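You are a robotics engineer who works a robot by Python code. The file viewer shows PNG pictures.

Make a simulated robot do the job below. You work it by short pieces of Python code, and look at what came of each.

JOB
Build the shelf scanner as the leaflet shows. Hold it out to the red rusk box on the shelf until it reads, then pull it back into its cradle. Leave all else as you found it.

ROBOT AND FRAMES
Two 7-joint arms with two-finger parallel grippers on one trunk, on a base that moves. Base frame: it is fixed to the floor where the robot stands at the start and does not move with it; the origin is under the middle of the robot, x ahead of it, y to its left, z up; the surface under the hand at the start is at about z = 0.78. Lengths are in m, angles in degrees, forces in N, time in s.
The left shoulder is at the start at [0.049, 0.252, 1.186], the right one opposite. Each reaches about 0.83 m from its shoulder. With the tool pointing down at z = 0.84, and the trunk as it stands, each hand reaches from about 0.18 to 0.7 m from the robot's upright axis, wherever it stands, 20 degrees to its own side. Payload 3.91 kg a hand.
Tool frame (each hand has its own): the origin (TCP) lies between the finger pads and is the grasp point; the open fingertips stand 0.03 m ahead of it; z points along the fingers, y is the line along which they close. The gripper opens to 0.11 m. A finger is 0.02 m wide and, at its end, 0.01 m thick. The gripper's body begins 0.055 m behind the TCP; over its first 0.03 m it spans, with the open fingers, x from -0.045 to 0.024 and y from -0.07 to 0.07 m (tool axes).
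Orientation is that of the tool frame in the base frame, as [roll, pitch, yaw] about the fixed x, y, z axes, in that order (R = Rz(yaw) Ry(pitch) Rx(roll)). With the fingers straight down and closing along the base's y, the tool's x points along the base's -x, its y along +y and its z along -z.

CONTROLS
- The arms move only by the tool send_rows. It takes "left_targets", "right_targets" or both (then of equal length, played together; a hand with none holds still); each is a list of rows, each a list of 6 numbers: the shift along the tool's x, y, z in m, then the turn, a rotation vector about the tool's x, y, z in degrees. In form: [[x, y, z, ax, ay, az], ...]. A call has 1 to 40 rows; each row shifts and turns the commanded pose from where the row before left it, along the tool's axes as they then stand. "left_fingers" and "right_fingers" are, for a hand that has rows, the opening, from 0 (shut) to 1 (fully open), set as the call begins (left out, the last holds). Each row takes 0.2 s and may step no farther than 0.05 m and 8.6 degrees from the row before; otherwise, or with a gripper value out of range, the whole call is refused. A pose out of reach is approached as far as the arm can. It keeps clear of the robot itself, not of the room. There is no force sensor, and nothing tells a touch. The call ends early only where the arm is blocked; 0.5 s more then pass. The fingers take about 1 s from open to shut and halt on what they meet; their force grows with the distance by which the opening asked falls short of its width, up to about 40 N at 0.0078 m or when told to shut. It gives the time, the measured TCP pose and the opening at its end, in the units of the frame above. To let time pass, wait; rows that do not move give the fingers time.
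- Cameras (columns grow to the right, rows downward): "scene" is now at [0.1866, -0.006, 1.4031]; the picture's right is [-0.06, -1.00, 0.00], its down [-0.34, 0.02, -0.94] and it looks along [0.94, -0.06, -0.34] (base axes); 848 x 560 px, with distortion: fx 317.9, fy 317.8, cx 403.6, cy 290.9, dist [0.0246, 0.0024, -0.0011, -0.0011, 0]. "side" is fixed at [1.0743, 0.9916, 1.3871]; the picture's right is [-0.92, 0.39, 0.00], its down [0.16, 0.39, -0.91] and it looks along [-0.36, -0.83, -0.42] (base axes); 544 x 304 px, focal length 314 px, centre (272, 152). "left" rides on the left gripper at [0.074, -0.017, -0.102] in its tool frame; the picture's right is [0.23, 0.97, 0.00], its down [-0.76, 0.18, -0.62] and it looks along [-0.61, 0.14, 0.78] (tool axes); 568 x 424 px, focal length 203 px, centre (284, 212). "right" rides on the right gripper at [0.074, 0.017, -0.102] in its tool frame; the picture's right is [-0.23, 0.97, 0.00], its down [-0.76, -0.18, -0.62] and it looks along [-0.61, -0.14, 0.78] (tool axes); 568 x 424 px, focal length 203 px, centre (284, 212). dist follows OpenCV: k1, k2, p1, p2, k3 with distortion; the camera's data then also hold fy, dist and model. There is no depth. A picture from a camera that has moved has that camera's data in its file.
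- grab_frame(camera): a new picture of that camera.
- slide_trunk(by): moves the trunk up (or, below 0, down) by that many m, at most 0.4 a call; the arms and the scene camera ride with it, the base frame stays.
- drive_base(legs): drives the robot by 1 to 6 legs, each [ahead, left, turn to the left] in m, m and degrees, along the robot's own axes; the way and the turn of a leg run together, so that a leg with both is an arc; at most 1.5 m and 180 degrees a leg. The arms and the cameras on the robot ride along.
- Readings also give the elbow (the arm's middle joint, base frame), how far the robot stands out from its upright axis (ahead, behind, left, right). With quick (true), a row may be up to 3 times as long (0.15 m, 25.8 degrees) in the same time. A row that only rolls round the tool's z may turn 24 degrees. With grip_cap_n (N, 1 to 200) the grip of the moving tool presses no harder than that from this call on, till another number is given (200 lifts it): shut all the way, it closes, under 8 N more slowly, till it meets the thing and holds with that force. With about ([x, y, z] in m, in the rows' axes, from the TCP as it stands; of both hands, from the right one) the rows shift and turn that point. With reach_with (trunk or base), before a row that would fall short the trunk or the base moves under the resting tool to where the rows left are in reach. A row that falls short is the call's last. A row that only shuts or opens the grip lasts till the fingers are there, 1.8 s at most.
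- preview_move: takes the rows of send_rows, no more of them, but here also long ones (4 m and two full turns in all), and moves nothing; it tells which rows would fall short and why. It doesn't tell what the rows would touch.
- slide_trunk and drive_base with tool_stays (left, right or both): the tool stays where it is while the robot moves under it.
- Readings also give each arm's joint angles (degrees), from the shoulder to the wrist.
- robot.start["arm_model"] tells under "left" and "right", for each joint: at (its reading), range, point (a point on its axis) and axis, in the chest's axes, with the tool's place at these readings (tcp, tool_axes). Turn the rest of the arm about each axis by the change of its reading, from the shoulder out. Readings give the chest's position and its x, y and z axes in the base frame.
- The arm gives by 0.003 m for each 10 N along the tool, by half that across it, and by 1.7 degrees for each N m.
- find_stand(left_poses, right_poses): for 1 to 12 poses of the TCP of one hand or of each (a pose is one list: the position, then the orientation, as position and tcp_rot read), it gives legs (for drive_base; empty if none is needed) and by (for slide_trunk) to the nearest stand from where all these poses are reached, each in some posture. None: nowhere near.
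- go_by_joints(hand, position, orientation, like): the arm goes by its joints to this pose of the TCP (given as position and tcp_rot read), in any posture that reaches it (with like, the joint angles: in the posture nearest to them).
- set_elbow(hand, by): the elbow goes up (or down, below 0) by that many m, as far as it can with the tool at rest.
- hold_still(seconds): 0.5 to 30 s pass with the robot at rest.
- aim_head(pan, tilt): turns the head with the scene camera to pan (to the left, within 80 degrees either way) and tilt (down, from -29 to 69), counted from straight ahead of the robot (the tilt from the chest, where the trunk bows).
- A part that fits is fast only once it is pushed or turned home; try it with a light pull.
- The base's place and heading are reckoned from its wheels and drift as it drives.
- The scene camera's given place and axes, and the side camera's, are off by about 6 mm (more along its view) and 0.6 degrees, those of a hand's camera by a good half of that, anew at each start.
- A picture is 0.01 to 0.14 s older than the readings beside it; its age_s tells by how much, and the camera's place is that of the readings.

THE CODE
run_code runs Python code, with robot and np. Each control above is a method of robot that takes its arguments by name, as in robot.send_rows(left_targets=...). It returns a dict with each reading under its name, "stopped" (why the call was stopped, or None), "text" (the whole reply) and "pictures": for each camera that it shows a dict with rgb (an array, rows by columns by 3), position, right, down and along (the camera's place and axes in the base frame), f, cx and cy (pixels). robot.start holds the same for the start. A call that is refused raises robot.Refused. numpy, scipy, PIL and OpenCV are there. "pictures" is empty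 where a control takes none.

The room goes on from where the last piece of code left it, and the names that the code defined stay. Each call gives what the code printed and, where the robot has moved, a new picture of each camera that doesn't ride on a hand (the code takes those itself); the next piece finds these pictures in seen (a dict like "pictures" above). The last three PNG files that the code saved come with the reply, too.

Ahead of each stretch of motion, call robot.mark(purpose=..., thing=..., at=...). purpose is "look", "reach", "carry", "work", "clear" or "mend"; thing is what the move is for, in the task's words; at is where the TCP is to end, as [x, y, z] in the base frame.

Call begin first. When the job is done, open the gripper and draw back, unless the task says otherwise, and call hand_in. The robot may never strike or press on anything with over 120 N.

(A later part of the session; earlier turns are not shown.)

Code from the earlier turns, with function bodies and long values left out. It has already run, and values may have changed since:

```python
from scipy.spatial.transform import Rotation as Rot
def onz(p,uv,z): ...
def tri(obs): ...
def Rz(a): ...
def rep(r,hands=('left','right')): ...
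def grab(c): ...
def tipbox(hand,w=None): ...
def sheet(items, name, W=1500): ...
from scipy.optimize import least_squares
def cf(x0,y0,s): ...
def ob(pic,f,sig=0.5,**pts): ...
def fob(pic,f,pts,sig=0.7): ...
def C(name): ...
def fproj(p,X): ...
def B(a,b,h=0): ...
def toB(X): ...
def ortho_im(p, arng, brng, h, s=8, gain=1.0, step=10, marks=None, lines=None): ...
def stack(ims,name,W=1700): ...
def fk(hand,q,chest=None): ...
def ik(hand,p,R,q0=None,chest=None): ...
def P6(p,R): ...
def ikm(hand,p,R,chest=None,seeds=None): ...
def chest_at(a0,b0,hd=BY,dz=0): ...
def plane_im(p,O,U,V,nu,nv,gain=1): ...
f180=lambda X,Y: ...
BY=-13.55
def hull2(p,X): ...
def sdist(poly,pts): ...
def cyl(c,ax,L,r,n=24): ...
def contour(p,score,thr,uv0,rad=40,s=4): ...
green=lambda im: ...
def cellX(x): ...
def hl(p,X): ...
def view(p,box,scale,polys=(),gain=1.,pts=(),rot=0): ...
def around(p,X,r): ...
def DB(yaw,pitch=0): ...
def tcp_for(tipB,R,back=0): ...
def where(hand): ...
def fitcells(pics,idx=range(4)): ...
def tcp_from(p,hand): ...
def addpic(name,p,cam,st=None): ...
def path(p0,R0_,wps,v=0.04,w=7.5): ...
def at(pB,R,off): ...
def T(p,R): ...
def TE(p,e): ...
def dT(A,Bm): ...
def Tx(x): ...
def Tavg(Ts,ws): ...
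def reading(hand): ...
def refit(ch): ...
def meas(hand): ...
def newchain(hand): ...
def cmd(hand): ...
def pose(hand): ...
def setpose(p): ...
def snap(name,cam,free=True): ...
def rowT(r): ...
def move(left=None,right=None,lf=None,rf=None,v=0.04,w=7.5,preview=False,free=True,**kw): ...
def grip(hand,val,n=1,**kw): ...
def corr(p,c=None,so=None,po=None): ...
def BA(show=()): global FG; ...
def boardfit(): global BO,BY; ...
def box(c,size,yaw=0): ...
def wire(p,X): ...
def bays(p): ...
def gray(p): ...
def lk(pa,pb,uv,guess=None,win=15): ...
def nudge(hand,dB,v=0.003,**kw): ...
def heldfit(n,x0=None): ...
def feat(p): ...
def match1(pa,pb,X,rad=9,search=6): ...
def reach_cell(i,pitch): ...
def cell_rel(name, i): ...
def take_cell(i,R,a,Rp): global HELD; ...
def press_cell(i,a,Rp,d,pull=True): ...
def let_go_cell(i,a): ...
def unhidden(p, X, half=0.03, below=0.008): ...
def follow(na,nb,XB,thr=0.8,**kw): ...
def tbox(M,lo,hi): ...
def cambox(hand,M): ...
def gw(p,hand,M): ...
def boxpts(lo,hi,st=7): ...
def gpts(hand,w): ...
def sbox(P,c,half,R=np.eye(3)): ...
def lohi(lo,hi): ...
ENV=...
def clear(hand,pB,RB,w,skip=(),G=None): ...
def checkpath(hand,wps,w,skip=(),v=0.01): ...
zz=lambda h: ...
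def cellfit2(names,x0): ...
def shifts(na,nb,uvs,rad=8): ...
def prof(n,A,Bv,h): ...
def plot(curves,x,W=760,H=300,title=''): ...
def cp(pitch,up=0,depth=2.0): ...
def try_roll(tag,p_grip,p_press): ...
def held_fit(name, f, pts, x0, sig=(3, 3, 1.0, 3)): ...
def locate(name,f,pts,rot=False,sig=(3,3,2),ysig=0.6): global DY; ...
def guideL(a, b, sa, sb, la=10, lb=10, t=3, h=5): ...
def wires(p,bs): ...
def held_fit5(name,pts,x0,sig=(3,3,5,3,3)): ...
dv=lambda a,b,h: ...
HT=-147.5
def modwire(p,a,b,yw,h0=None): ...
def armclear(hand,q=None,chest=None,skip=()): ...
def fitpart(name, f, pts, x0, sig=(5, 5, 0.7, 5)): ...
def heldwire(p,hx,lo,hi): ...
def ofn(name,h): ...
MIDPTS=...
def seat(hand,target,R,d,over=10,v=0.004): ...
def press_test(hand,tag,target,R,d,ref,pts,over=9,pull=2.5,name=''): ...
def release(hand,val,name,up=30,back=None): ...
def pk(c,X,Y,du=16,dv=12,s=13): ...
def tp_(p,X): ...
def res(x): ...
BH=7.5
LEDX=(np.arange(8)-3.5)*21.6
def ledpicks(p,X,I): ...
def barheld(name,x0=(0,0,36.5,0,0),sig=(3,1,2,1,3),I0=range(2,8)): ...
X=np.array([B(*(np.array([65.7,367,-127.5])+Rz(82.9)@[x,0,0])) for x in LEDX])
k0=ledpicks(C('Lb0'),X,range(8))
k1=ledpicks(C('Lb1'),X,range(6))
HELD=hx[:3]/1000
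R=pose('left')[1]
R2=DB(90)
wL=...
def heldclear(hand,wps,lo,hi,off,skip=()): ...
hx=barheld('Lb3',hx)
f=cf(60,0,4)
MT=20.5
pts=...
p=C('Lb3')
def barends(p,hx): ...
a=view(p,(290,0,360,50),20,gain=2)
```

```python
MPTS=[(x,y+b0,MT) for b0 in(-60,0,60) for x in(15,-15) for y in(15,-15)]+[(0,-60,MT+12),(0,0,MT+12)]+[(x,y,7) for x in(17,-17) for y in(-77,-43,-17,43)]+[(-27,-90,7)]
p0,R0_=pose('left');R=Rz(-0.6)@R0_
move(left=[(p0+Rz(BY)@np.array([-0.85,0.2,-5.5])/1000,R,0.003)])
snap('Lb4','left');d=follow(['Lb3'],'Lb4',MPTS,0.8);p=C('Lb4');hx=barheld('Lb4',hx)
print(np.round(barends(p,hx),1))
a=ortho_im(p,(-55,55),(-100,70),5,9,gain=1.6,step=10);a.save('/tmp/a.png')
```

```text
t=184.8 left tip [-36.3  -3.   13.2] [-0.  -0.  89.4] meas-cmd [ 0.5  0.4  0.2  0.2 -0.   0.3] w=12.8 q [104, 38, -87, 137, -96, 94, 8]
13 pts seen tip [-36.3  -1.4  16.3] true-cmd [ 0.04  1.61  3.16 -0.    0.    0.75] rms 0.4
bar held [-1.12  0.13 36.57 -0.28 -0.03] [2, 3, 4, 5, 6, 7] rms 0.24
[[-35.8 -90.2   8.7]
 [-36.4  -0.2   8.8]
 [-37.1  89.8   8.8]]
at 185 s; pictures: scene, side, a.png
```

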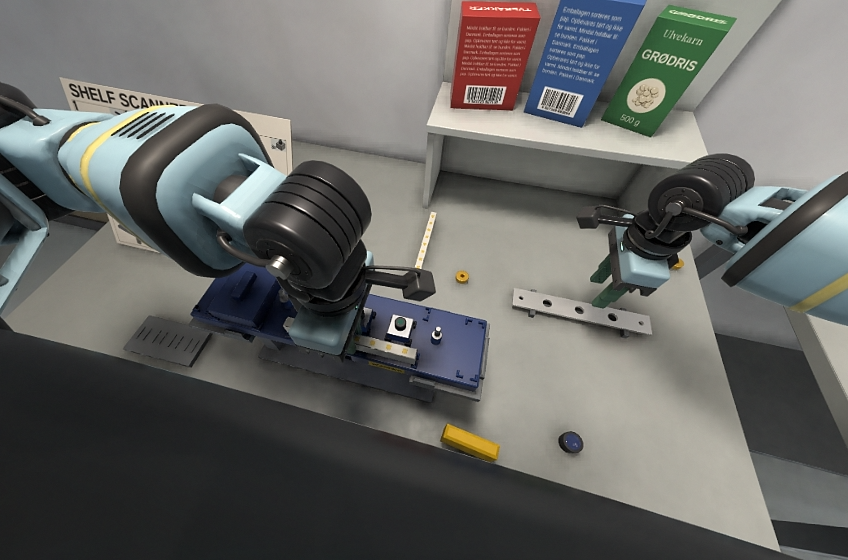

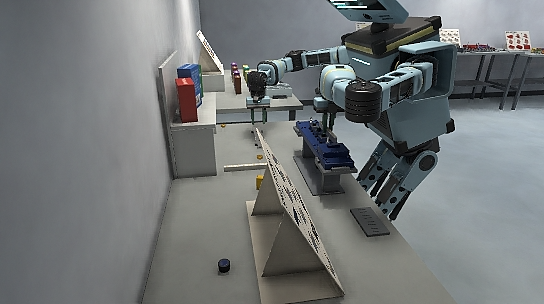

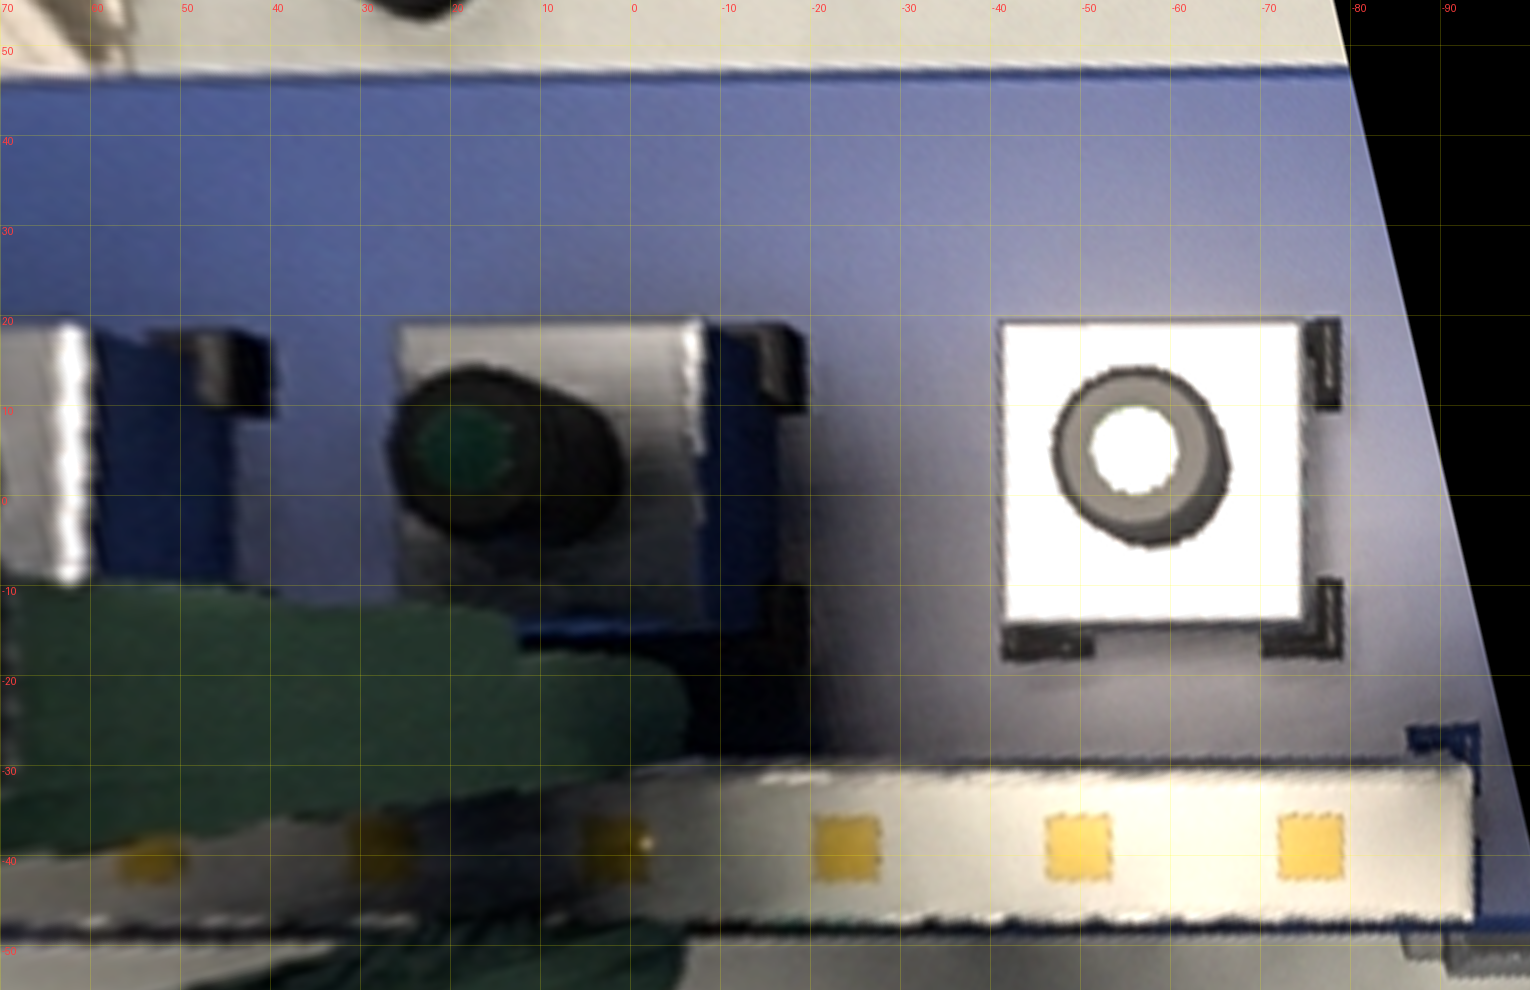

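```python
p0,R=pose('left')
robot.mark(purpose='work',thing='light bar',at=(p0-[0,0,0.0053]).tolist())
move(left=[(p0+Rz(BY)@np.array([0,-0.1,-15.5])/1000,R,0.004)],free=False)
snap('Lb5','left',False);d1=follow(['Lb4'],'Lb5',MPTS,0.8);p=C('Lb5');hx5=barheld('Lb5',hx)
print(np.round(barends(p,hx5),1),'force',(d1[2]-d[2])*3.3)
a=ortho_im(p,(-55,55),(-100,70),5,9,gain=1.6,step=10);a.save('/tmp/a.png')
s_=grab('scene');view(s_,(300,300,460,400),9,gain=1.5).save('/tmp/b.png')
```

```text
t=185.8 left tip [-36.3  -3.1  -2.3] [-0.  -0.  89.4] meas-cmd [-0.1  0.2 11.   0.1 -0.   0.2] w=12.8 q [103, 38, -87, 137, -97, 94, 8]
13 pts seen tip [-36.6  -1.6  12. ] true-cmd [-0.3   1.45 14.34  0.1  -0.    0.73] rms 0.18
bar held [-1.13  0.14 36.64 -0.33 -0.04] [2, 3, 4, 5, 6, 7] rms 0.28
[[-36.1 -90.4   4.1]
 [-36.8  -0.4   4.4]
 [-37.5  89.6   4.6]] force 36.890742037651115
at 186 s; pictures: scene, side, a.png, b.png
```

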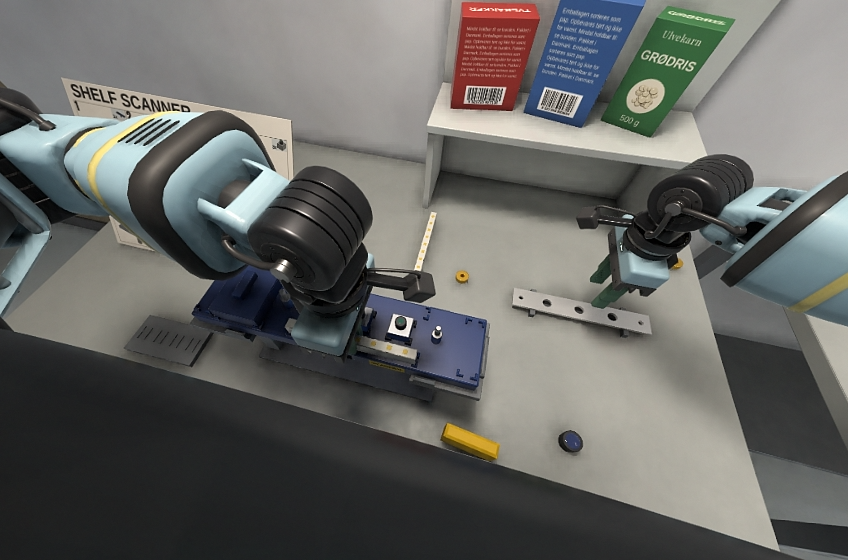

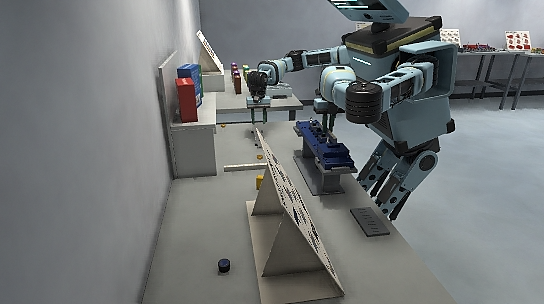

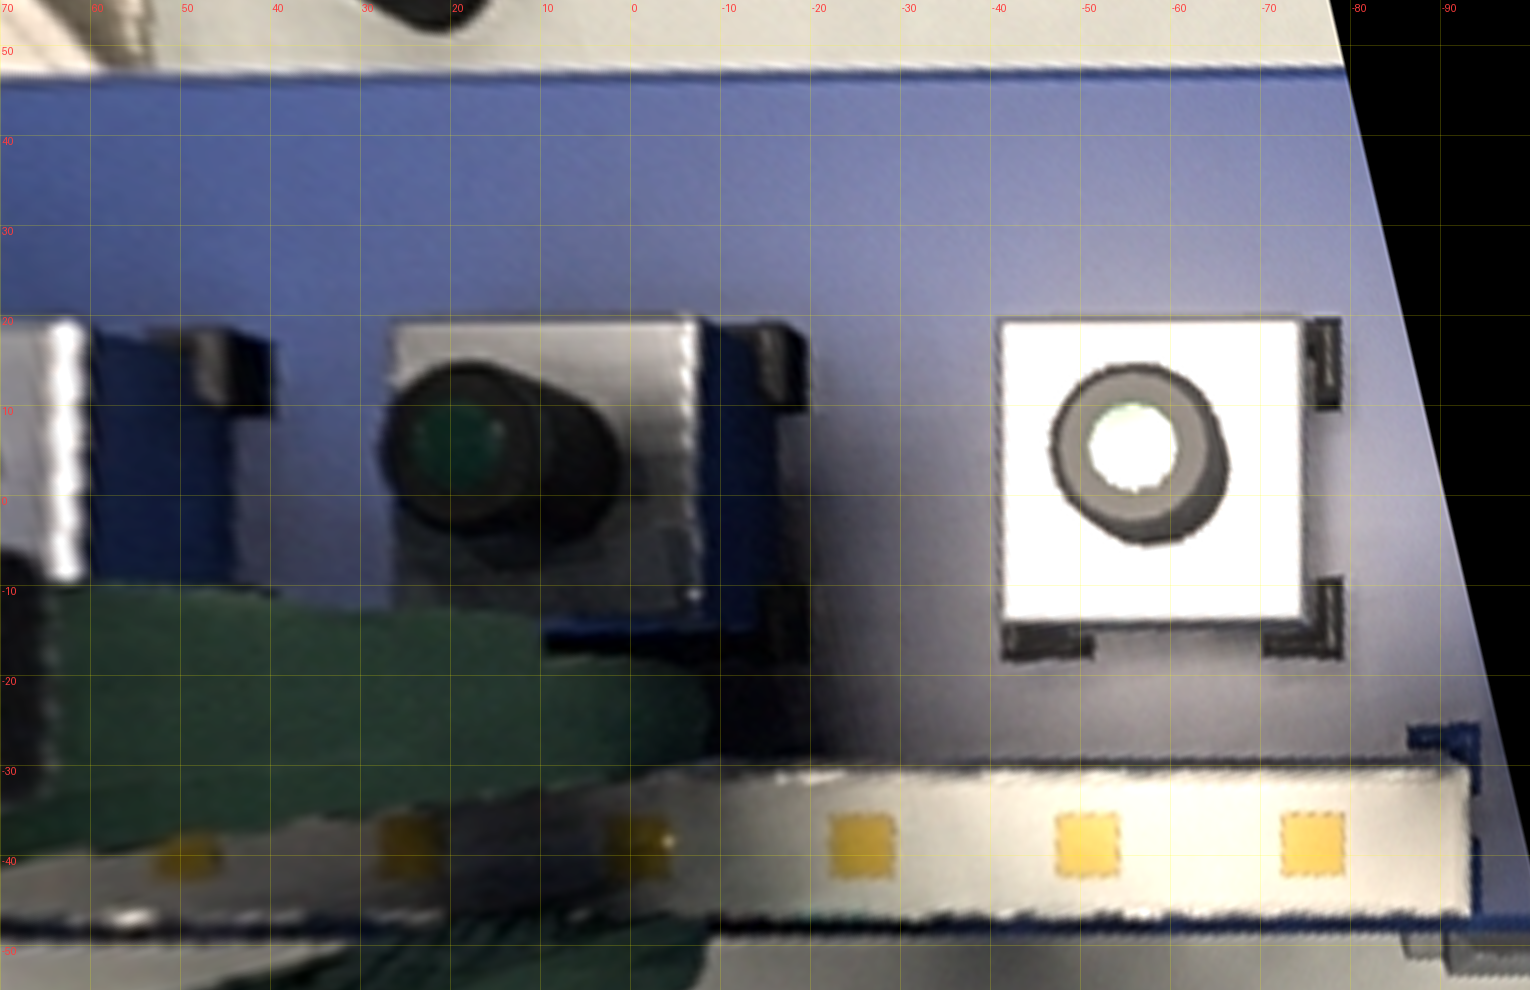

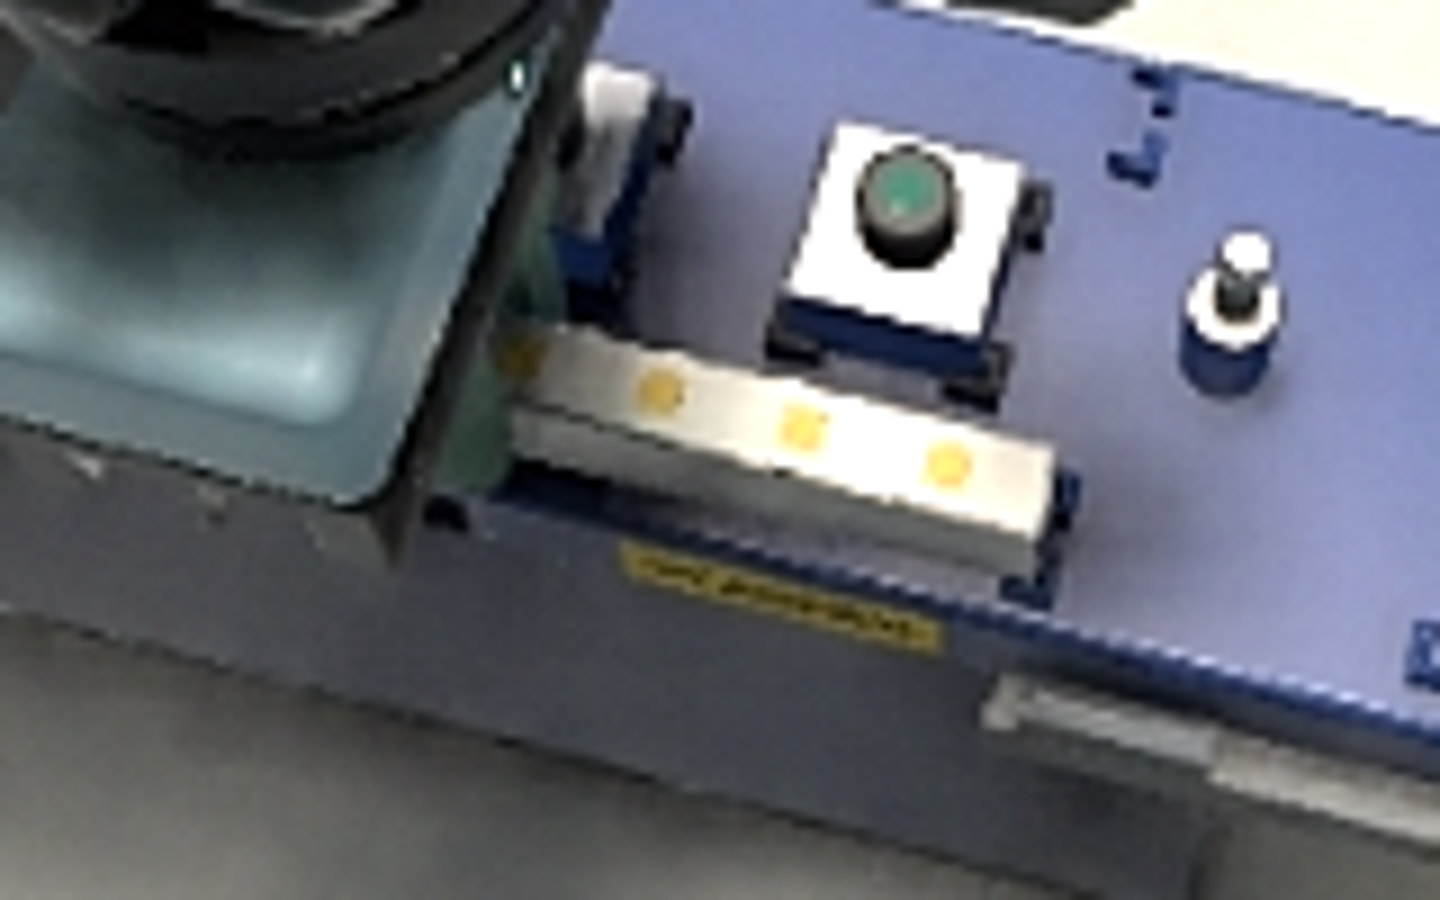

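```python
release('left',0.17,'light bar')
ENV['barN']=lohi((-43.5,-90,0),(-29.5,90,22))
p=C('S20')
a=ortho_im(p,(180,410),(-80,20),-127.5,4,step=20)
b=ortho_im(C('Rm3'),(180,410),(-80,20),-127.5,4,step=20)
c=ortho_im(C('Lb3'),(180,410),(-80,20),-127.5,4,step=20)
stack([a,b,c],'/tmp/a.png')
print({k:ENV[k] for k in('shelfL','bump2')})
```

```text
t=186.5 left tip [-36.3  -3.1   7.6] [-0.  -0.  89.4] meas-cmd [-0.1  0.2  1.1  0.1 -0.   0.2] w=12.8 q [103, 38, -87, 137, -96, 94, 8]
t=187.0 left grip w=18.5 meas-cmd [ 0.7 -0.1  0.   0.2 -0.2 -0.2] None
{'shelfL': (array([482.5, -25. , -47.5]), array([82.5, 10. , 97.5]), array([[1., 0., 0.],
       [0., 1., 0.],
       [0., 0., 1.]])), 'bump2': (array([ 235,  128, -125]), array([42, 11, 23]), array([[ 0.9397,  0.342 ,  0.    ],
       [-0.342 ,  0.9397, -0.    ],
       [-0.    ,  0.    ,  1.    ]]))}
at 187 s; pictures: scene, side, a.png
```

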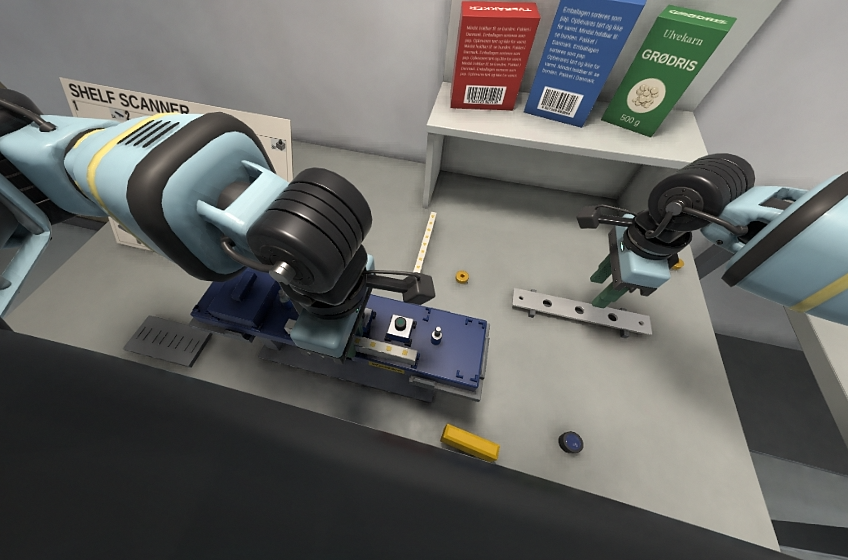

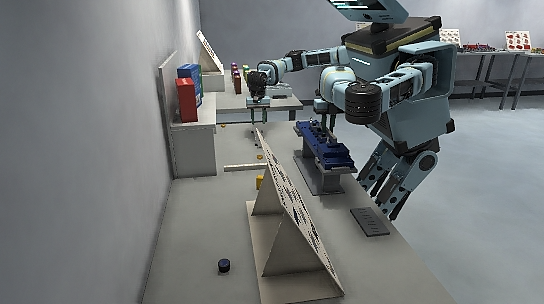

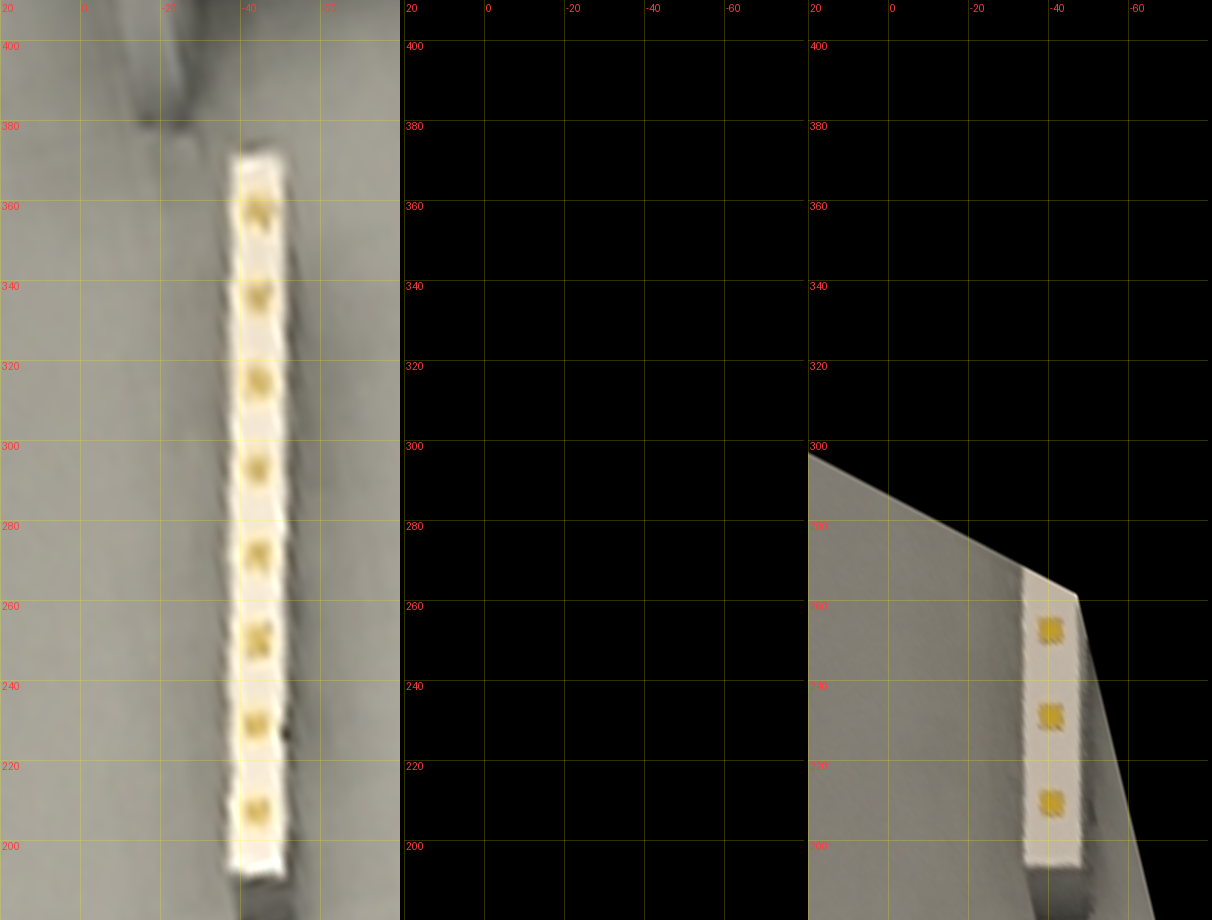

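```python
R2=DB(0)
for h in (HT+70,HT+7.5):
    q,e=ik('left',tcp_for((282,-44,h),R2),R2,[100,20,-86,50,-96,80,-120]);print(np.round(q),round(e,2),armclear('left',q))
R=pose('left')[1];p0=where('left')[0]
wL=[(tcp_for((p0[0],p0[1],50),R),R,0.018),(tcp_for((40,-10,75),DB(70)),DB(70)),(tcp_for((200,-36,10),DB(20)),DB(20)),(tcp_for((282,-44,HT+70),R2),R2)]
checkpath('left',wL,19,skip=('barN',))
move(left=wL+[(tcp_for((282,-44,HT+7.5),R2),R2)],preview=True,w=8.4)
```

```text
[ 102.    7.  -94.   46.  -94.   80. -140.] 0.0 (85, 'shelf', 11, array([ 32., 128., 196.]), array([282., -44., 141.]))
[  96.    2.  -94.   36.  -96.   75. -145.] 0.0 (61, 'postL', 21, array([ 24., 103., 162.]), array([282., -44.,  79.]))
least room 1.7 m0 tip row 0 of 17 [1, 5, 17, 27, 35, 40, 43, 53, 57, 71, 90, 99, 99, 99, 98, 80, 62]
18 rows: every row is in reach
at 187 s; pictures: scene, side
```

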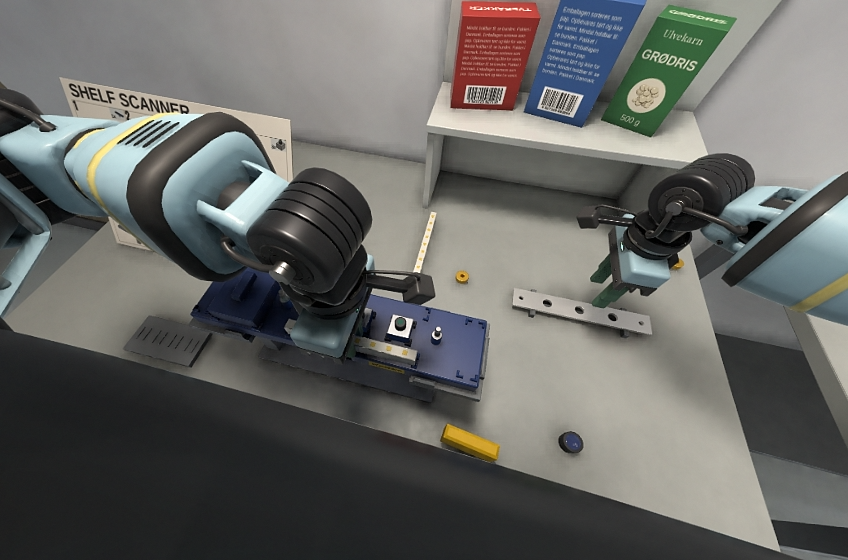

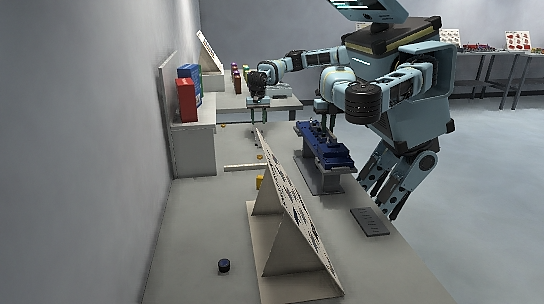

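```python
robot.mark(purpose='reach',thing='second light bar',at=tcp_for((282,-44,HT+7.5),R2).tolist())
move(left=wL,w=8.4,v=0.045)
print(armclear('left'))
snap('Lc0','left');p=C('Lc0')
def barfit(name,x0,I0=range(8)):
    p=C(name);x=np.array(x0,float);x0=x.copy()
    Xf=lambda x:np.array([B(*(x[:3]+Rz(x[3])@[u,0,20])) for u in LEDX])
    for it in range(3):
        pk_=ledpicks(p,Xf(x),I0);I=list(pk_);uv=np.array(list(pk_.values()))
        s=least_squares(lambda x:np.r_[((fproj(p,Xf(x)[I])-uv)/0.2).ravel(),(x-x0)/[5,5,1,3]],x);x=s.x
    d=dT(cmd(p['cam']),T(*p['tcp']))[:3]
    print('bar',np.round(x,2),I,'rms',np.round(np.sqrt(np.mean(s.fun[:-4]**2))*.2,2),np.round(d,1));return x,d
x,d=barfit('Lc0',(283,-43,HT,0))
view(p,(200,0,380,250),4,polys=wire(p,box(x[:3],(180,14,20),x[3])),gain=1.3).save('/tmp/a.png')
```

```text
t=190.5 left tip [282.  -44.  -77.6] [ 0.  0. -0.] meas-cmd [ 2.2 -0.6 -1.9  0.2  0.4 -0.3] w=18.5 q [100, 5, -88, 43, -98, 82, -141]
(82, 'shelf', 11, array([ 30., 121., 187.]), array([285., -47., 140.]))
bar [ 281.69  -44.79 -146.54    0.2 ] [0, 1, 2, 3, 4, 5, 6, 7] rms 0.12 [ 0.6 -0.2 -0.5]
at 190 s; pictures: scene, side, a.png
```

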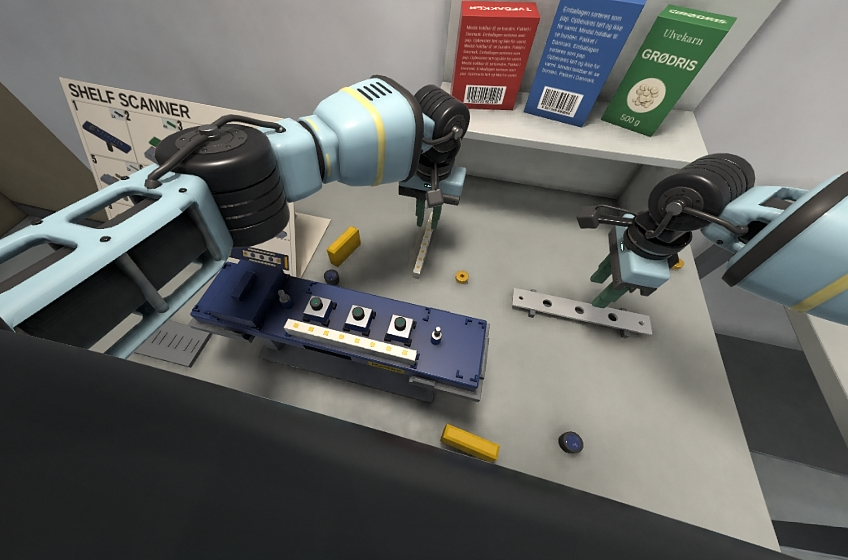

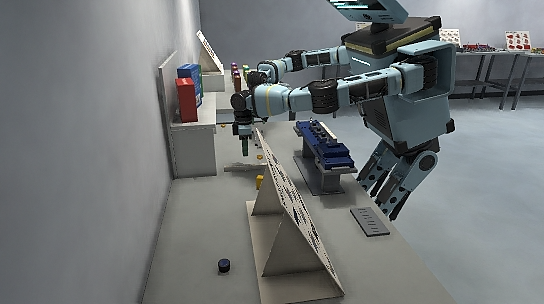

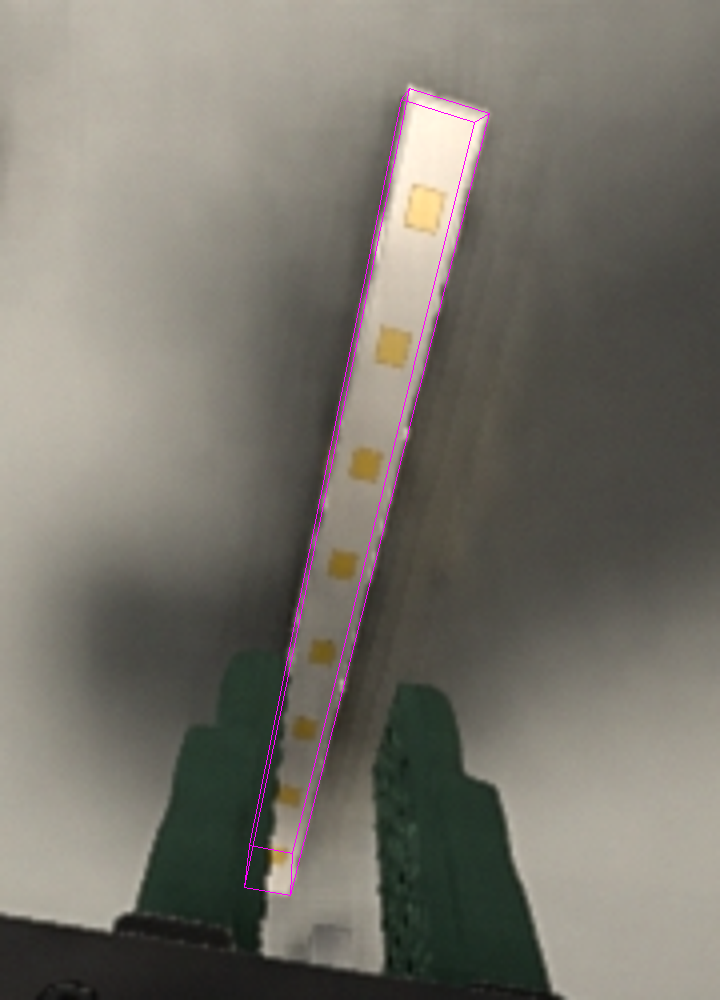

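```python
R=DB(x[3]);tg=x[:3]+[0,0,BH]-d
move(left=[(tcp_for(tg+[0,0,25],R),R,0.022),(tcp_for(tg,R),R,0.013)],lf=0.28)
snap('Lc1','left');h1=barheld('Lc1');print(armclear('left'))
if abs(h1[1])<2.5 and abs(h1[0])<4 and 34.5<h1[2]<39:
    grip('left',0.0);snap('Lc2','left',False);hx=barheld('Lc2');HELD=hx[:3]/1000
    R2=DB(89.5)
    wL=[(at((278,-44,HT+55),R,HELD),R,0.028),(at((210,-32,-5),DB(25),HELD),DB(25)),(at((115,-14,45),DB(65),HELD),DB(65)),(at((55,-4,48),DB(86),HELD),DB(86)),(at((38,-2,36),R2,HELD),R2,0.03),(at((37.2,-2,8),R2,HELD),R2,0.014)]
    checkpath('left',wL,13);heldclear('left',wL,(-90,-7,-20),(90,7,0),HELD)
    move(left=wL,preview=True,w=8.4)
```

```text
t=191.6 left tip [ 281.1  -44.6 -138.7] [0.  0.  0.2] meas-cmd [-1.8  0.  -2.1  0.3  0.   0.1] w=30.4 q [95, 2, -90, 36, -100, 76, -144]
bar held [-2.59 -0.37 36.33  0.22 -0.32] [2, 3, 4, 5, 6, 7] rms 0.04
(56, 'postL', 21, array([ 22., 102., 157.]), array([280., -48.,  79.]))
t=192.4 left grip w=12.5 meas-cmd [ 0.1 -0.7 -1.4  0.  -0.1  0. ] None
bar held [-2.66  0.19 37.45 -0.21  0.18] [2, 3, 4, 5, 6, 7] rms 0.24
least room 5.8 m0 tip row 18 of 19 [62, 71, 82, 97, 99, 99, 99, 99, 97, 84, 74, 65, 56, 48, 32, 17, 7, 6, 5]
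[(29, 'shelfL'), (35, 'shelfL'), (48, 'shelfL'), (66, 'shelfL'), (85, 'shelfL'), (73, 'cradleR'), (62, 'cradleR'), (53, 'cradleR'), (49, 'cradleR'), (44, 'guides'), (44, 'guides'), (44, 'guides'), (43, 'guides'), (41, 'm-60'), (30, 'm-60'), (18, 'm-60'), (15, 'm-60'), (12, 'guides'), (3, 'guides')]
17 rows: every row is in reach
at 192 s; pictures: scene, side
```

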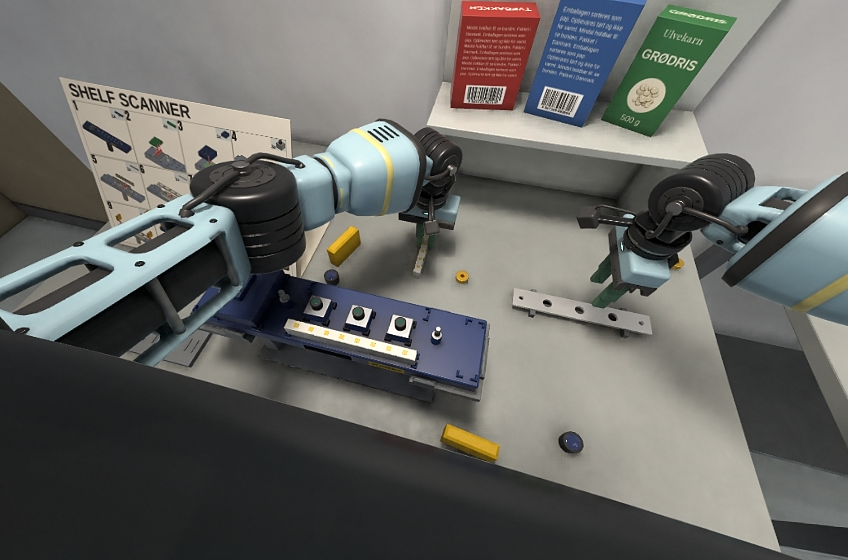

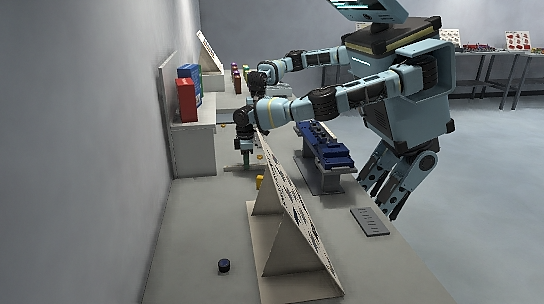

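```python
wL[-1]=(at((36.0,-1.9,8),R2,HELD),R2,0.014)
robot.mark(purpose='carry',thing='second light bar',at=at((36,-1.9,1),R2,HELD).tolist())
move(left=wL,w=8.4)
snap('Lc3','left');hx=barheld('Lc3',hx)
d=follow(['Lb3','Lb4','Lb5'],'Lc3',MPTS,0.75);p=C('Lc3')
print(np.round(barends(p,hx),1))
view(p,(200,0,560,260),4.5,polys=heldwire(p,hx,(-90,-7,-20),(90,7,0)),gain=1.5,pts=fproj(p,np.array([B(*q) for q in MPTS]))).save('/tmp/a.png')
```

```text
t=196.3 left tip [36.2 -4.6 16.5] [ 0.   0.  89.5] meas-cmd [ 0.1  0.2  0.1 -0.1  0.1 -0.3] w=12.5 q [104, 37, -85, 123, -95, 94, -5]
bar held [-2.57  0.24 37.3  -0.34  0.14] [2, 3, 4, 5, 6, 7] rms 0.29
1 pts [[ 35.5 -91.6   8.7]
 [ 35.9  -1.6   8.4]
 [ 36.2  88.4   8.2]]
at 196 s; pictures: scene, side, a.png
```

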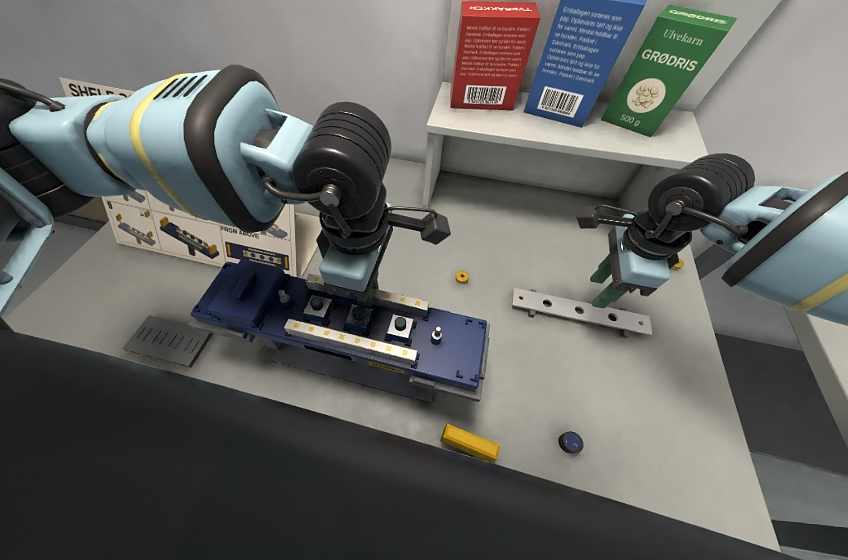

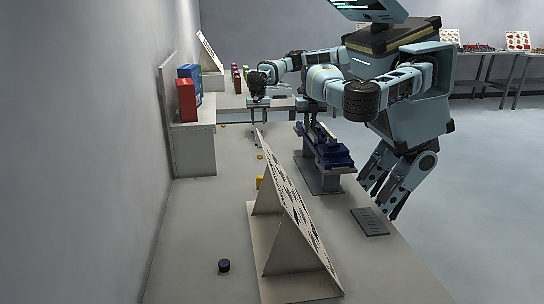

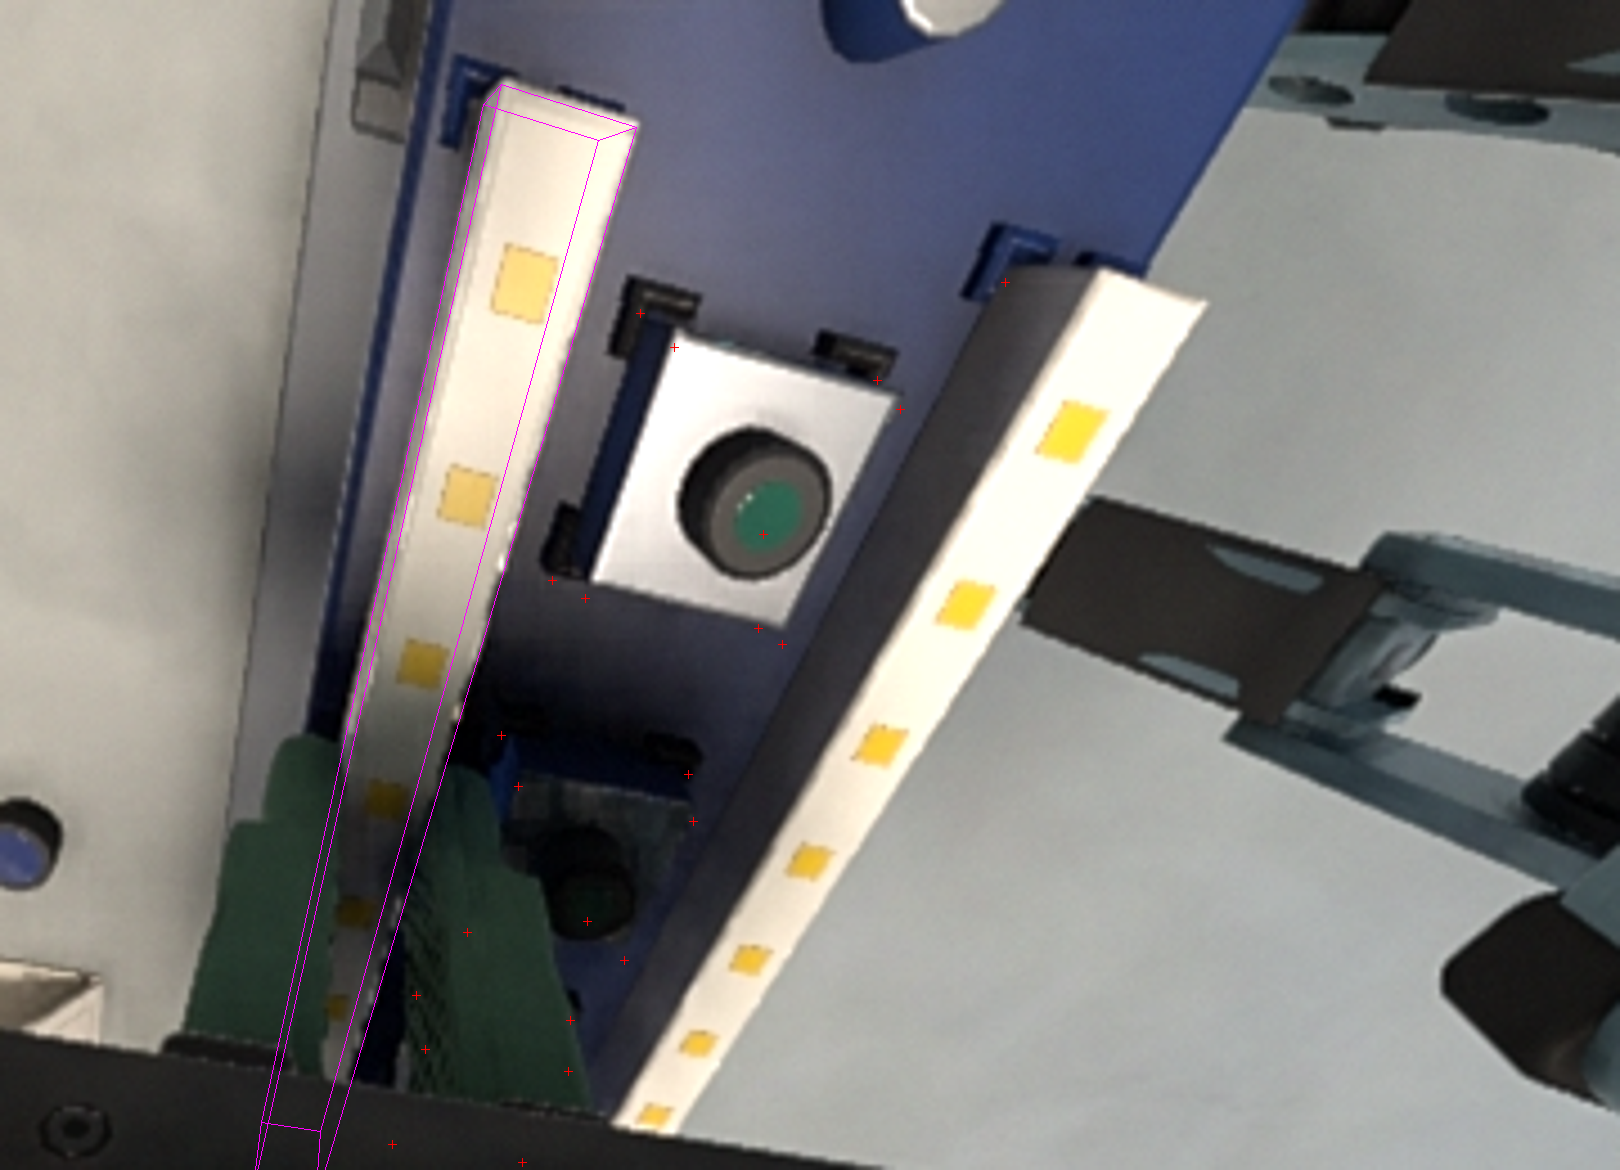

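```python
f=cf(200,0,4.5)
def seatedbar(name,x0,I0):
    p=C(name);x=np.array(x0,float);x0=x.copy()
    Xf=lambda x:np.array([B(*(x[:3]+Rz(x[3])@[u,0,20])) for u in LEDX])
    for it in range(3):
        pk_=ledpicks(p,Xf(x),I0);I=list(pk_);uv=np.array(list(pk_.values()))
        s=least_squares(lambda x:np.r_[((fproj(p,Xf(x)[I])-uv)/0.2).ravel(),(x-x0)/[5,5,3,3]],x);x=s.x
    print('seated bar',np.round(x,2),I,'rms',np.round(np.sqrt(np.mean(s.fun[:-4]**2))*.2,2));return x
xs=seatedbar('Lc3',(-36.5,-2,1,90),range(7))
xm,_=fitpart('Lc3',f,{(15,-15,17):(676,331),(-15,-15,17):(901,395),(-15,15,17):(783,628),(15,15,17):(590,579),(0,0,29):(767,513)},(0,-61.5,1,0),sig=(5,5,3,3))
a=ortho_im(p,(-55,55),(-105,-40),xs[2]+2,12,gain=1.6,step=5);a.save('/tmp/a.png')
```

```text
seated bar [-36.42  -1.87   2.08  90.13] [0, 1, 2, 3, 4, 5, 6] rms 0.06
part [ -0.7 -61.5  -0.1  -0.3] rms 0.3 pic-cmd [-0.   0.4  0.3]
at 196 s; pictures: a.png
```

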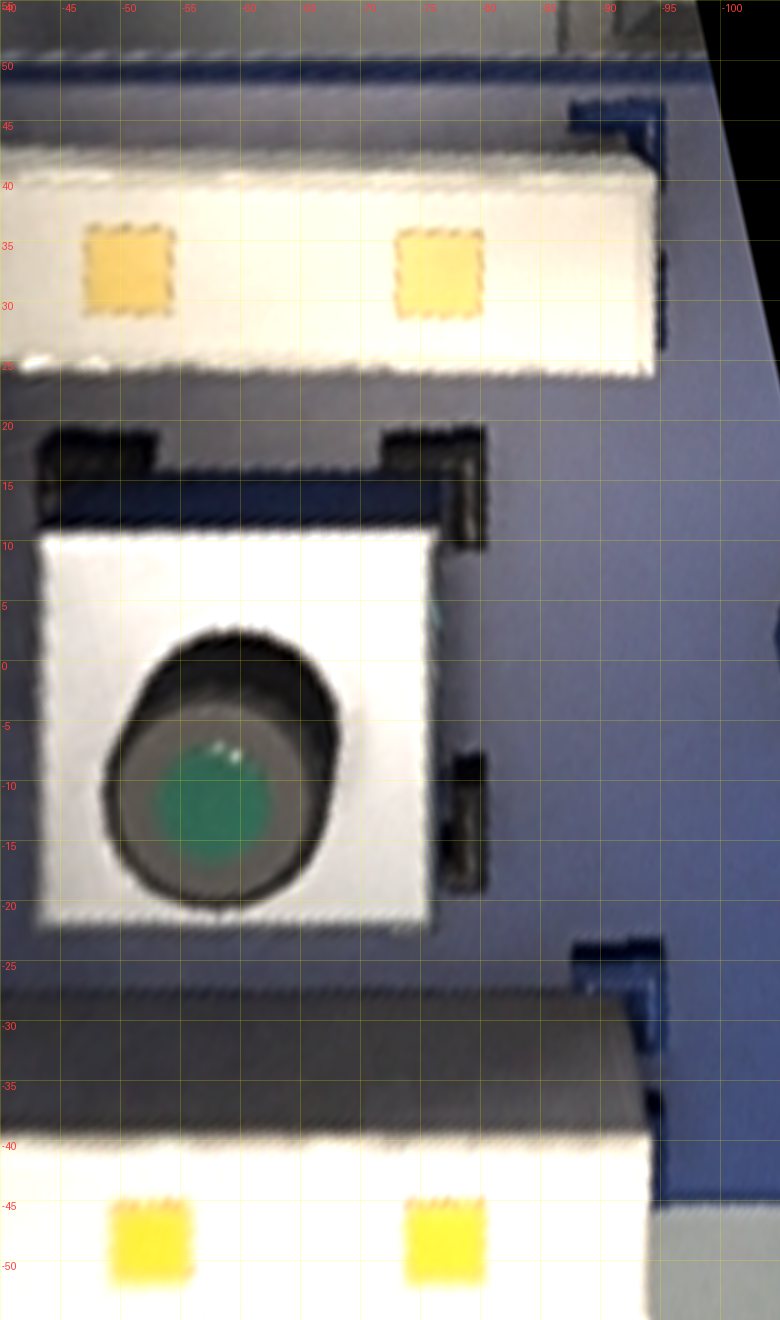

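```python
p0,R0_=pose('left');R=Rz(0.45)@R0_
robot.mark(purpose='work',thing='second light bar',at=(p0-[0,0,0.0066]).tolist())
move(left=[(p0+Rz(BY)@np.array([0,-0.25,-2])/1000,R,0.004),(p0+Rz(BY)@np.array([0,-0.25,-17])/1000,R,0.004)],free=False)
snap('Lc4','left',False);p=C('Lc4');hx4=barheld('Lc4',hx)
print(np.round(barends(p,hx4),1));xs4=seatedbar('Lc4',xs,range(7))
a=ortho_im(p,(-55,55),(-105,-40),xs4[2]+2,10,gain=1.6,step=5);a.save('/tmp/a.png')
```

```text
t=197.4 left tip [36.2 -4.8 -0.5] [ 0.   0.  89.9] meas-cmd [-0.5  0.6  9.8  0.  -0.2 -0.2] w=12.5 q [103, 37, -85, 123, -96, 93, -4]
bar held [-2.6   0.22 37.31 -0.35  0.05] [2, 3, 4, 5, 6, 7] rms 0.27
[[ 35.8 -91.6   1. ]
 [ 35.6  -1.6   1. ]
 [ 35.4  88.4   1. ]]
seated bar [-37.93  -1.24  -0.78  89.88] [0, 1, 2, 3, 4, 5, 6] rms 1.04
at 197 s; pictures: scene, side, a.png
```

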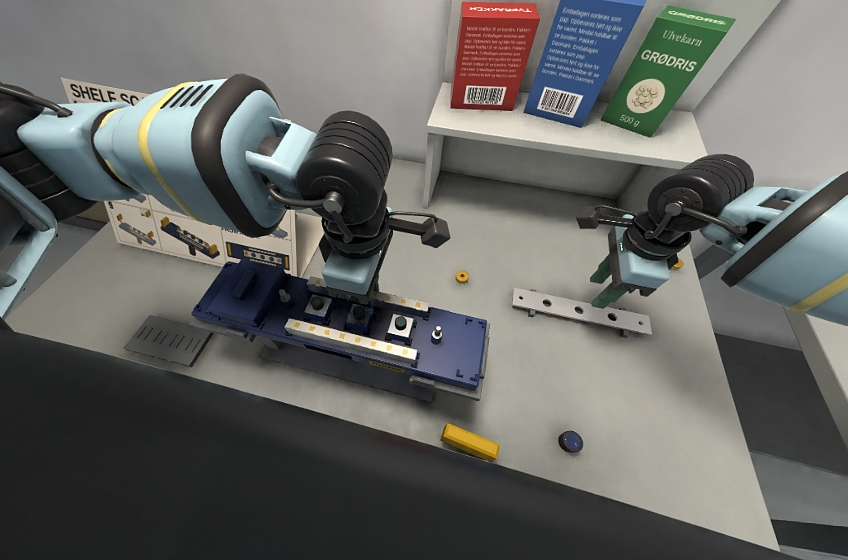

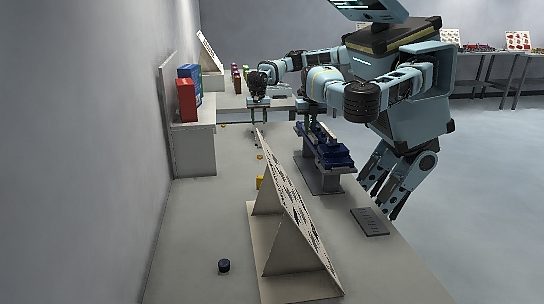

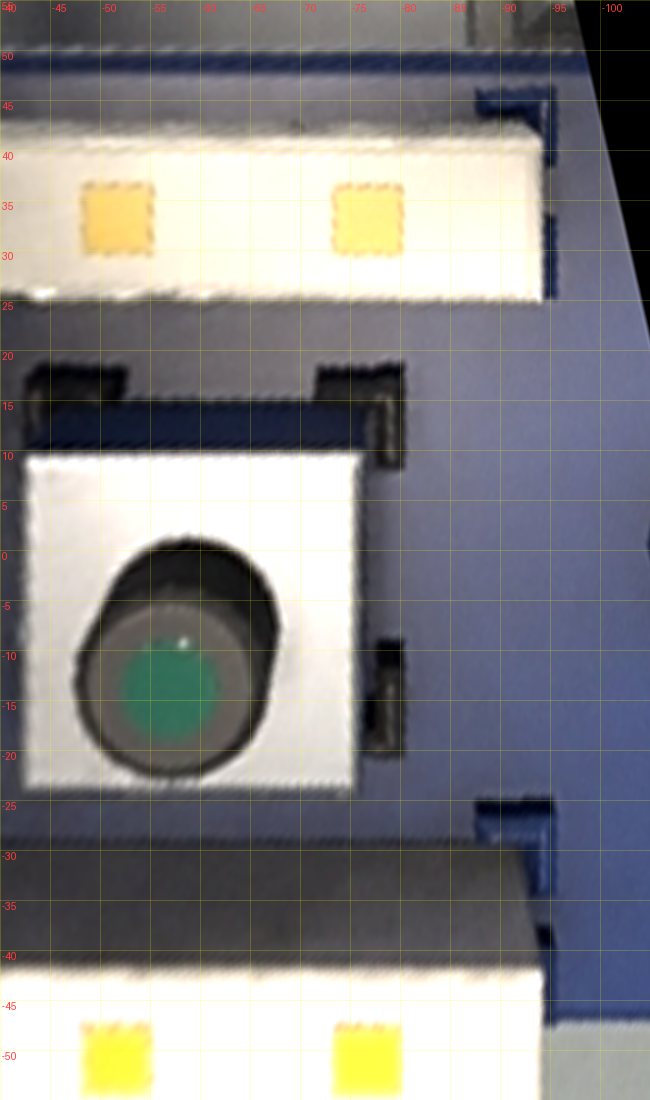

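```python
release('left',0.17,'second light bar')
ENV['barF']=lohi((29,-92,0),(43,90,22))
ims=[]
for n in('Lc0','Lc1','Lc2','S20'):
    p=C(n);u,v=fproj(p,B(215,-137.7,-140)[None])[0];print(n,u,v)
    if 0<u<p['rgb'].shape[1] and 0<v<p['rgb'].shape[0]: ims.append(view(p,(int(u)-40,int(v)-40,int(u)+40,int(v)+40),10,gain=1.2))
stack(ims,'/tmp/a.png')
p=C('Lb0');view(p,(0,40,140,260),6,gain=1.5,rot=90).save('/tmp/b.png')
```

```text
t=198.1 left tip [36.2 -4.8  8.3] [ 0.   0.  89.9] meas-cmd [-0.5  0.6  1.1  0.1 -0.2 -0.2] w=12.5 q [103, 37, -85, 123, -96, 94, -4]
t=198.6 left grip w=18.7 meas-cmd [-0.  -0.5 -0.2  0.  -0.  -0.2] None
Lc0 177.92308937156375 30.886915149005063
Lc1 128.90257505920587 26.295153358868475
Lc2 128.9614200339085 25.064939081794506
S20 462.33222403684704 276.71474054106864
at 199 s; pictures: scene, side, a.png, b.png
```

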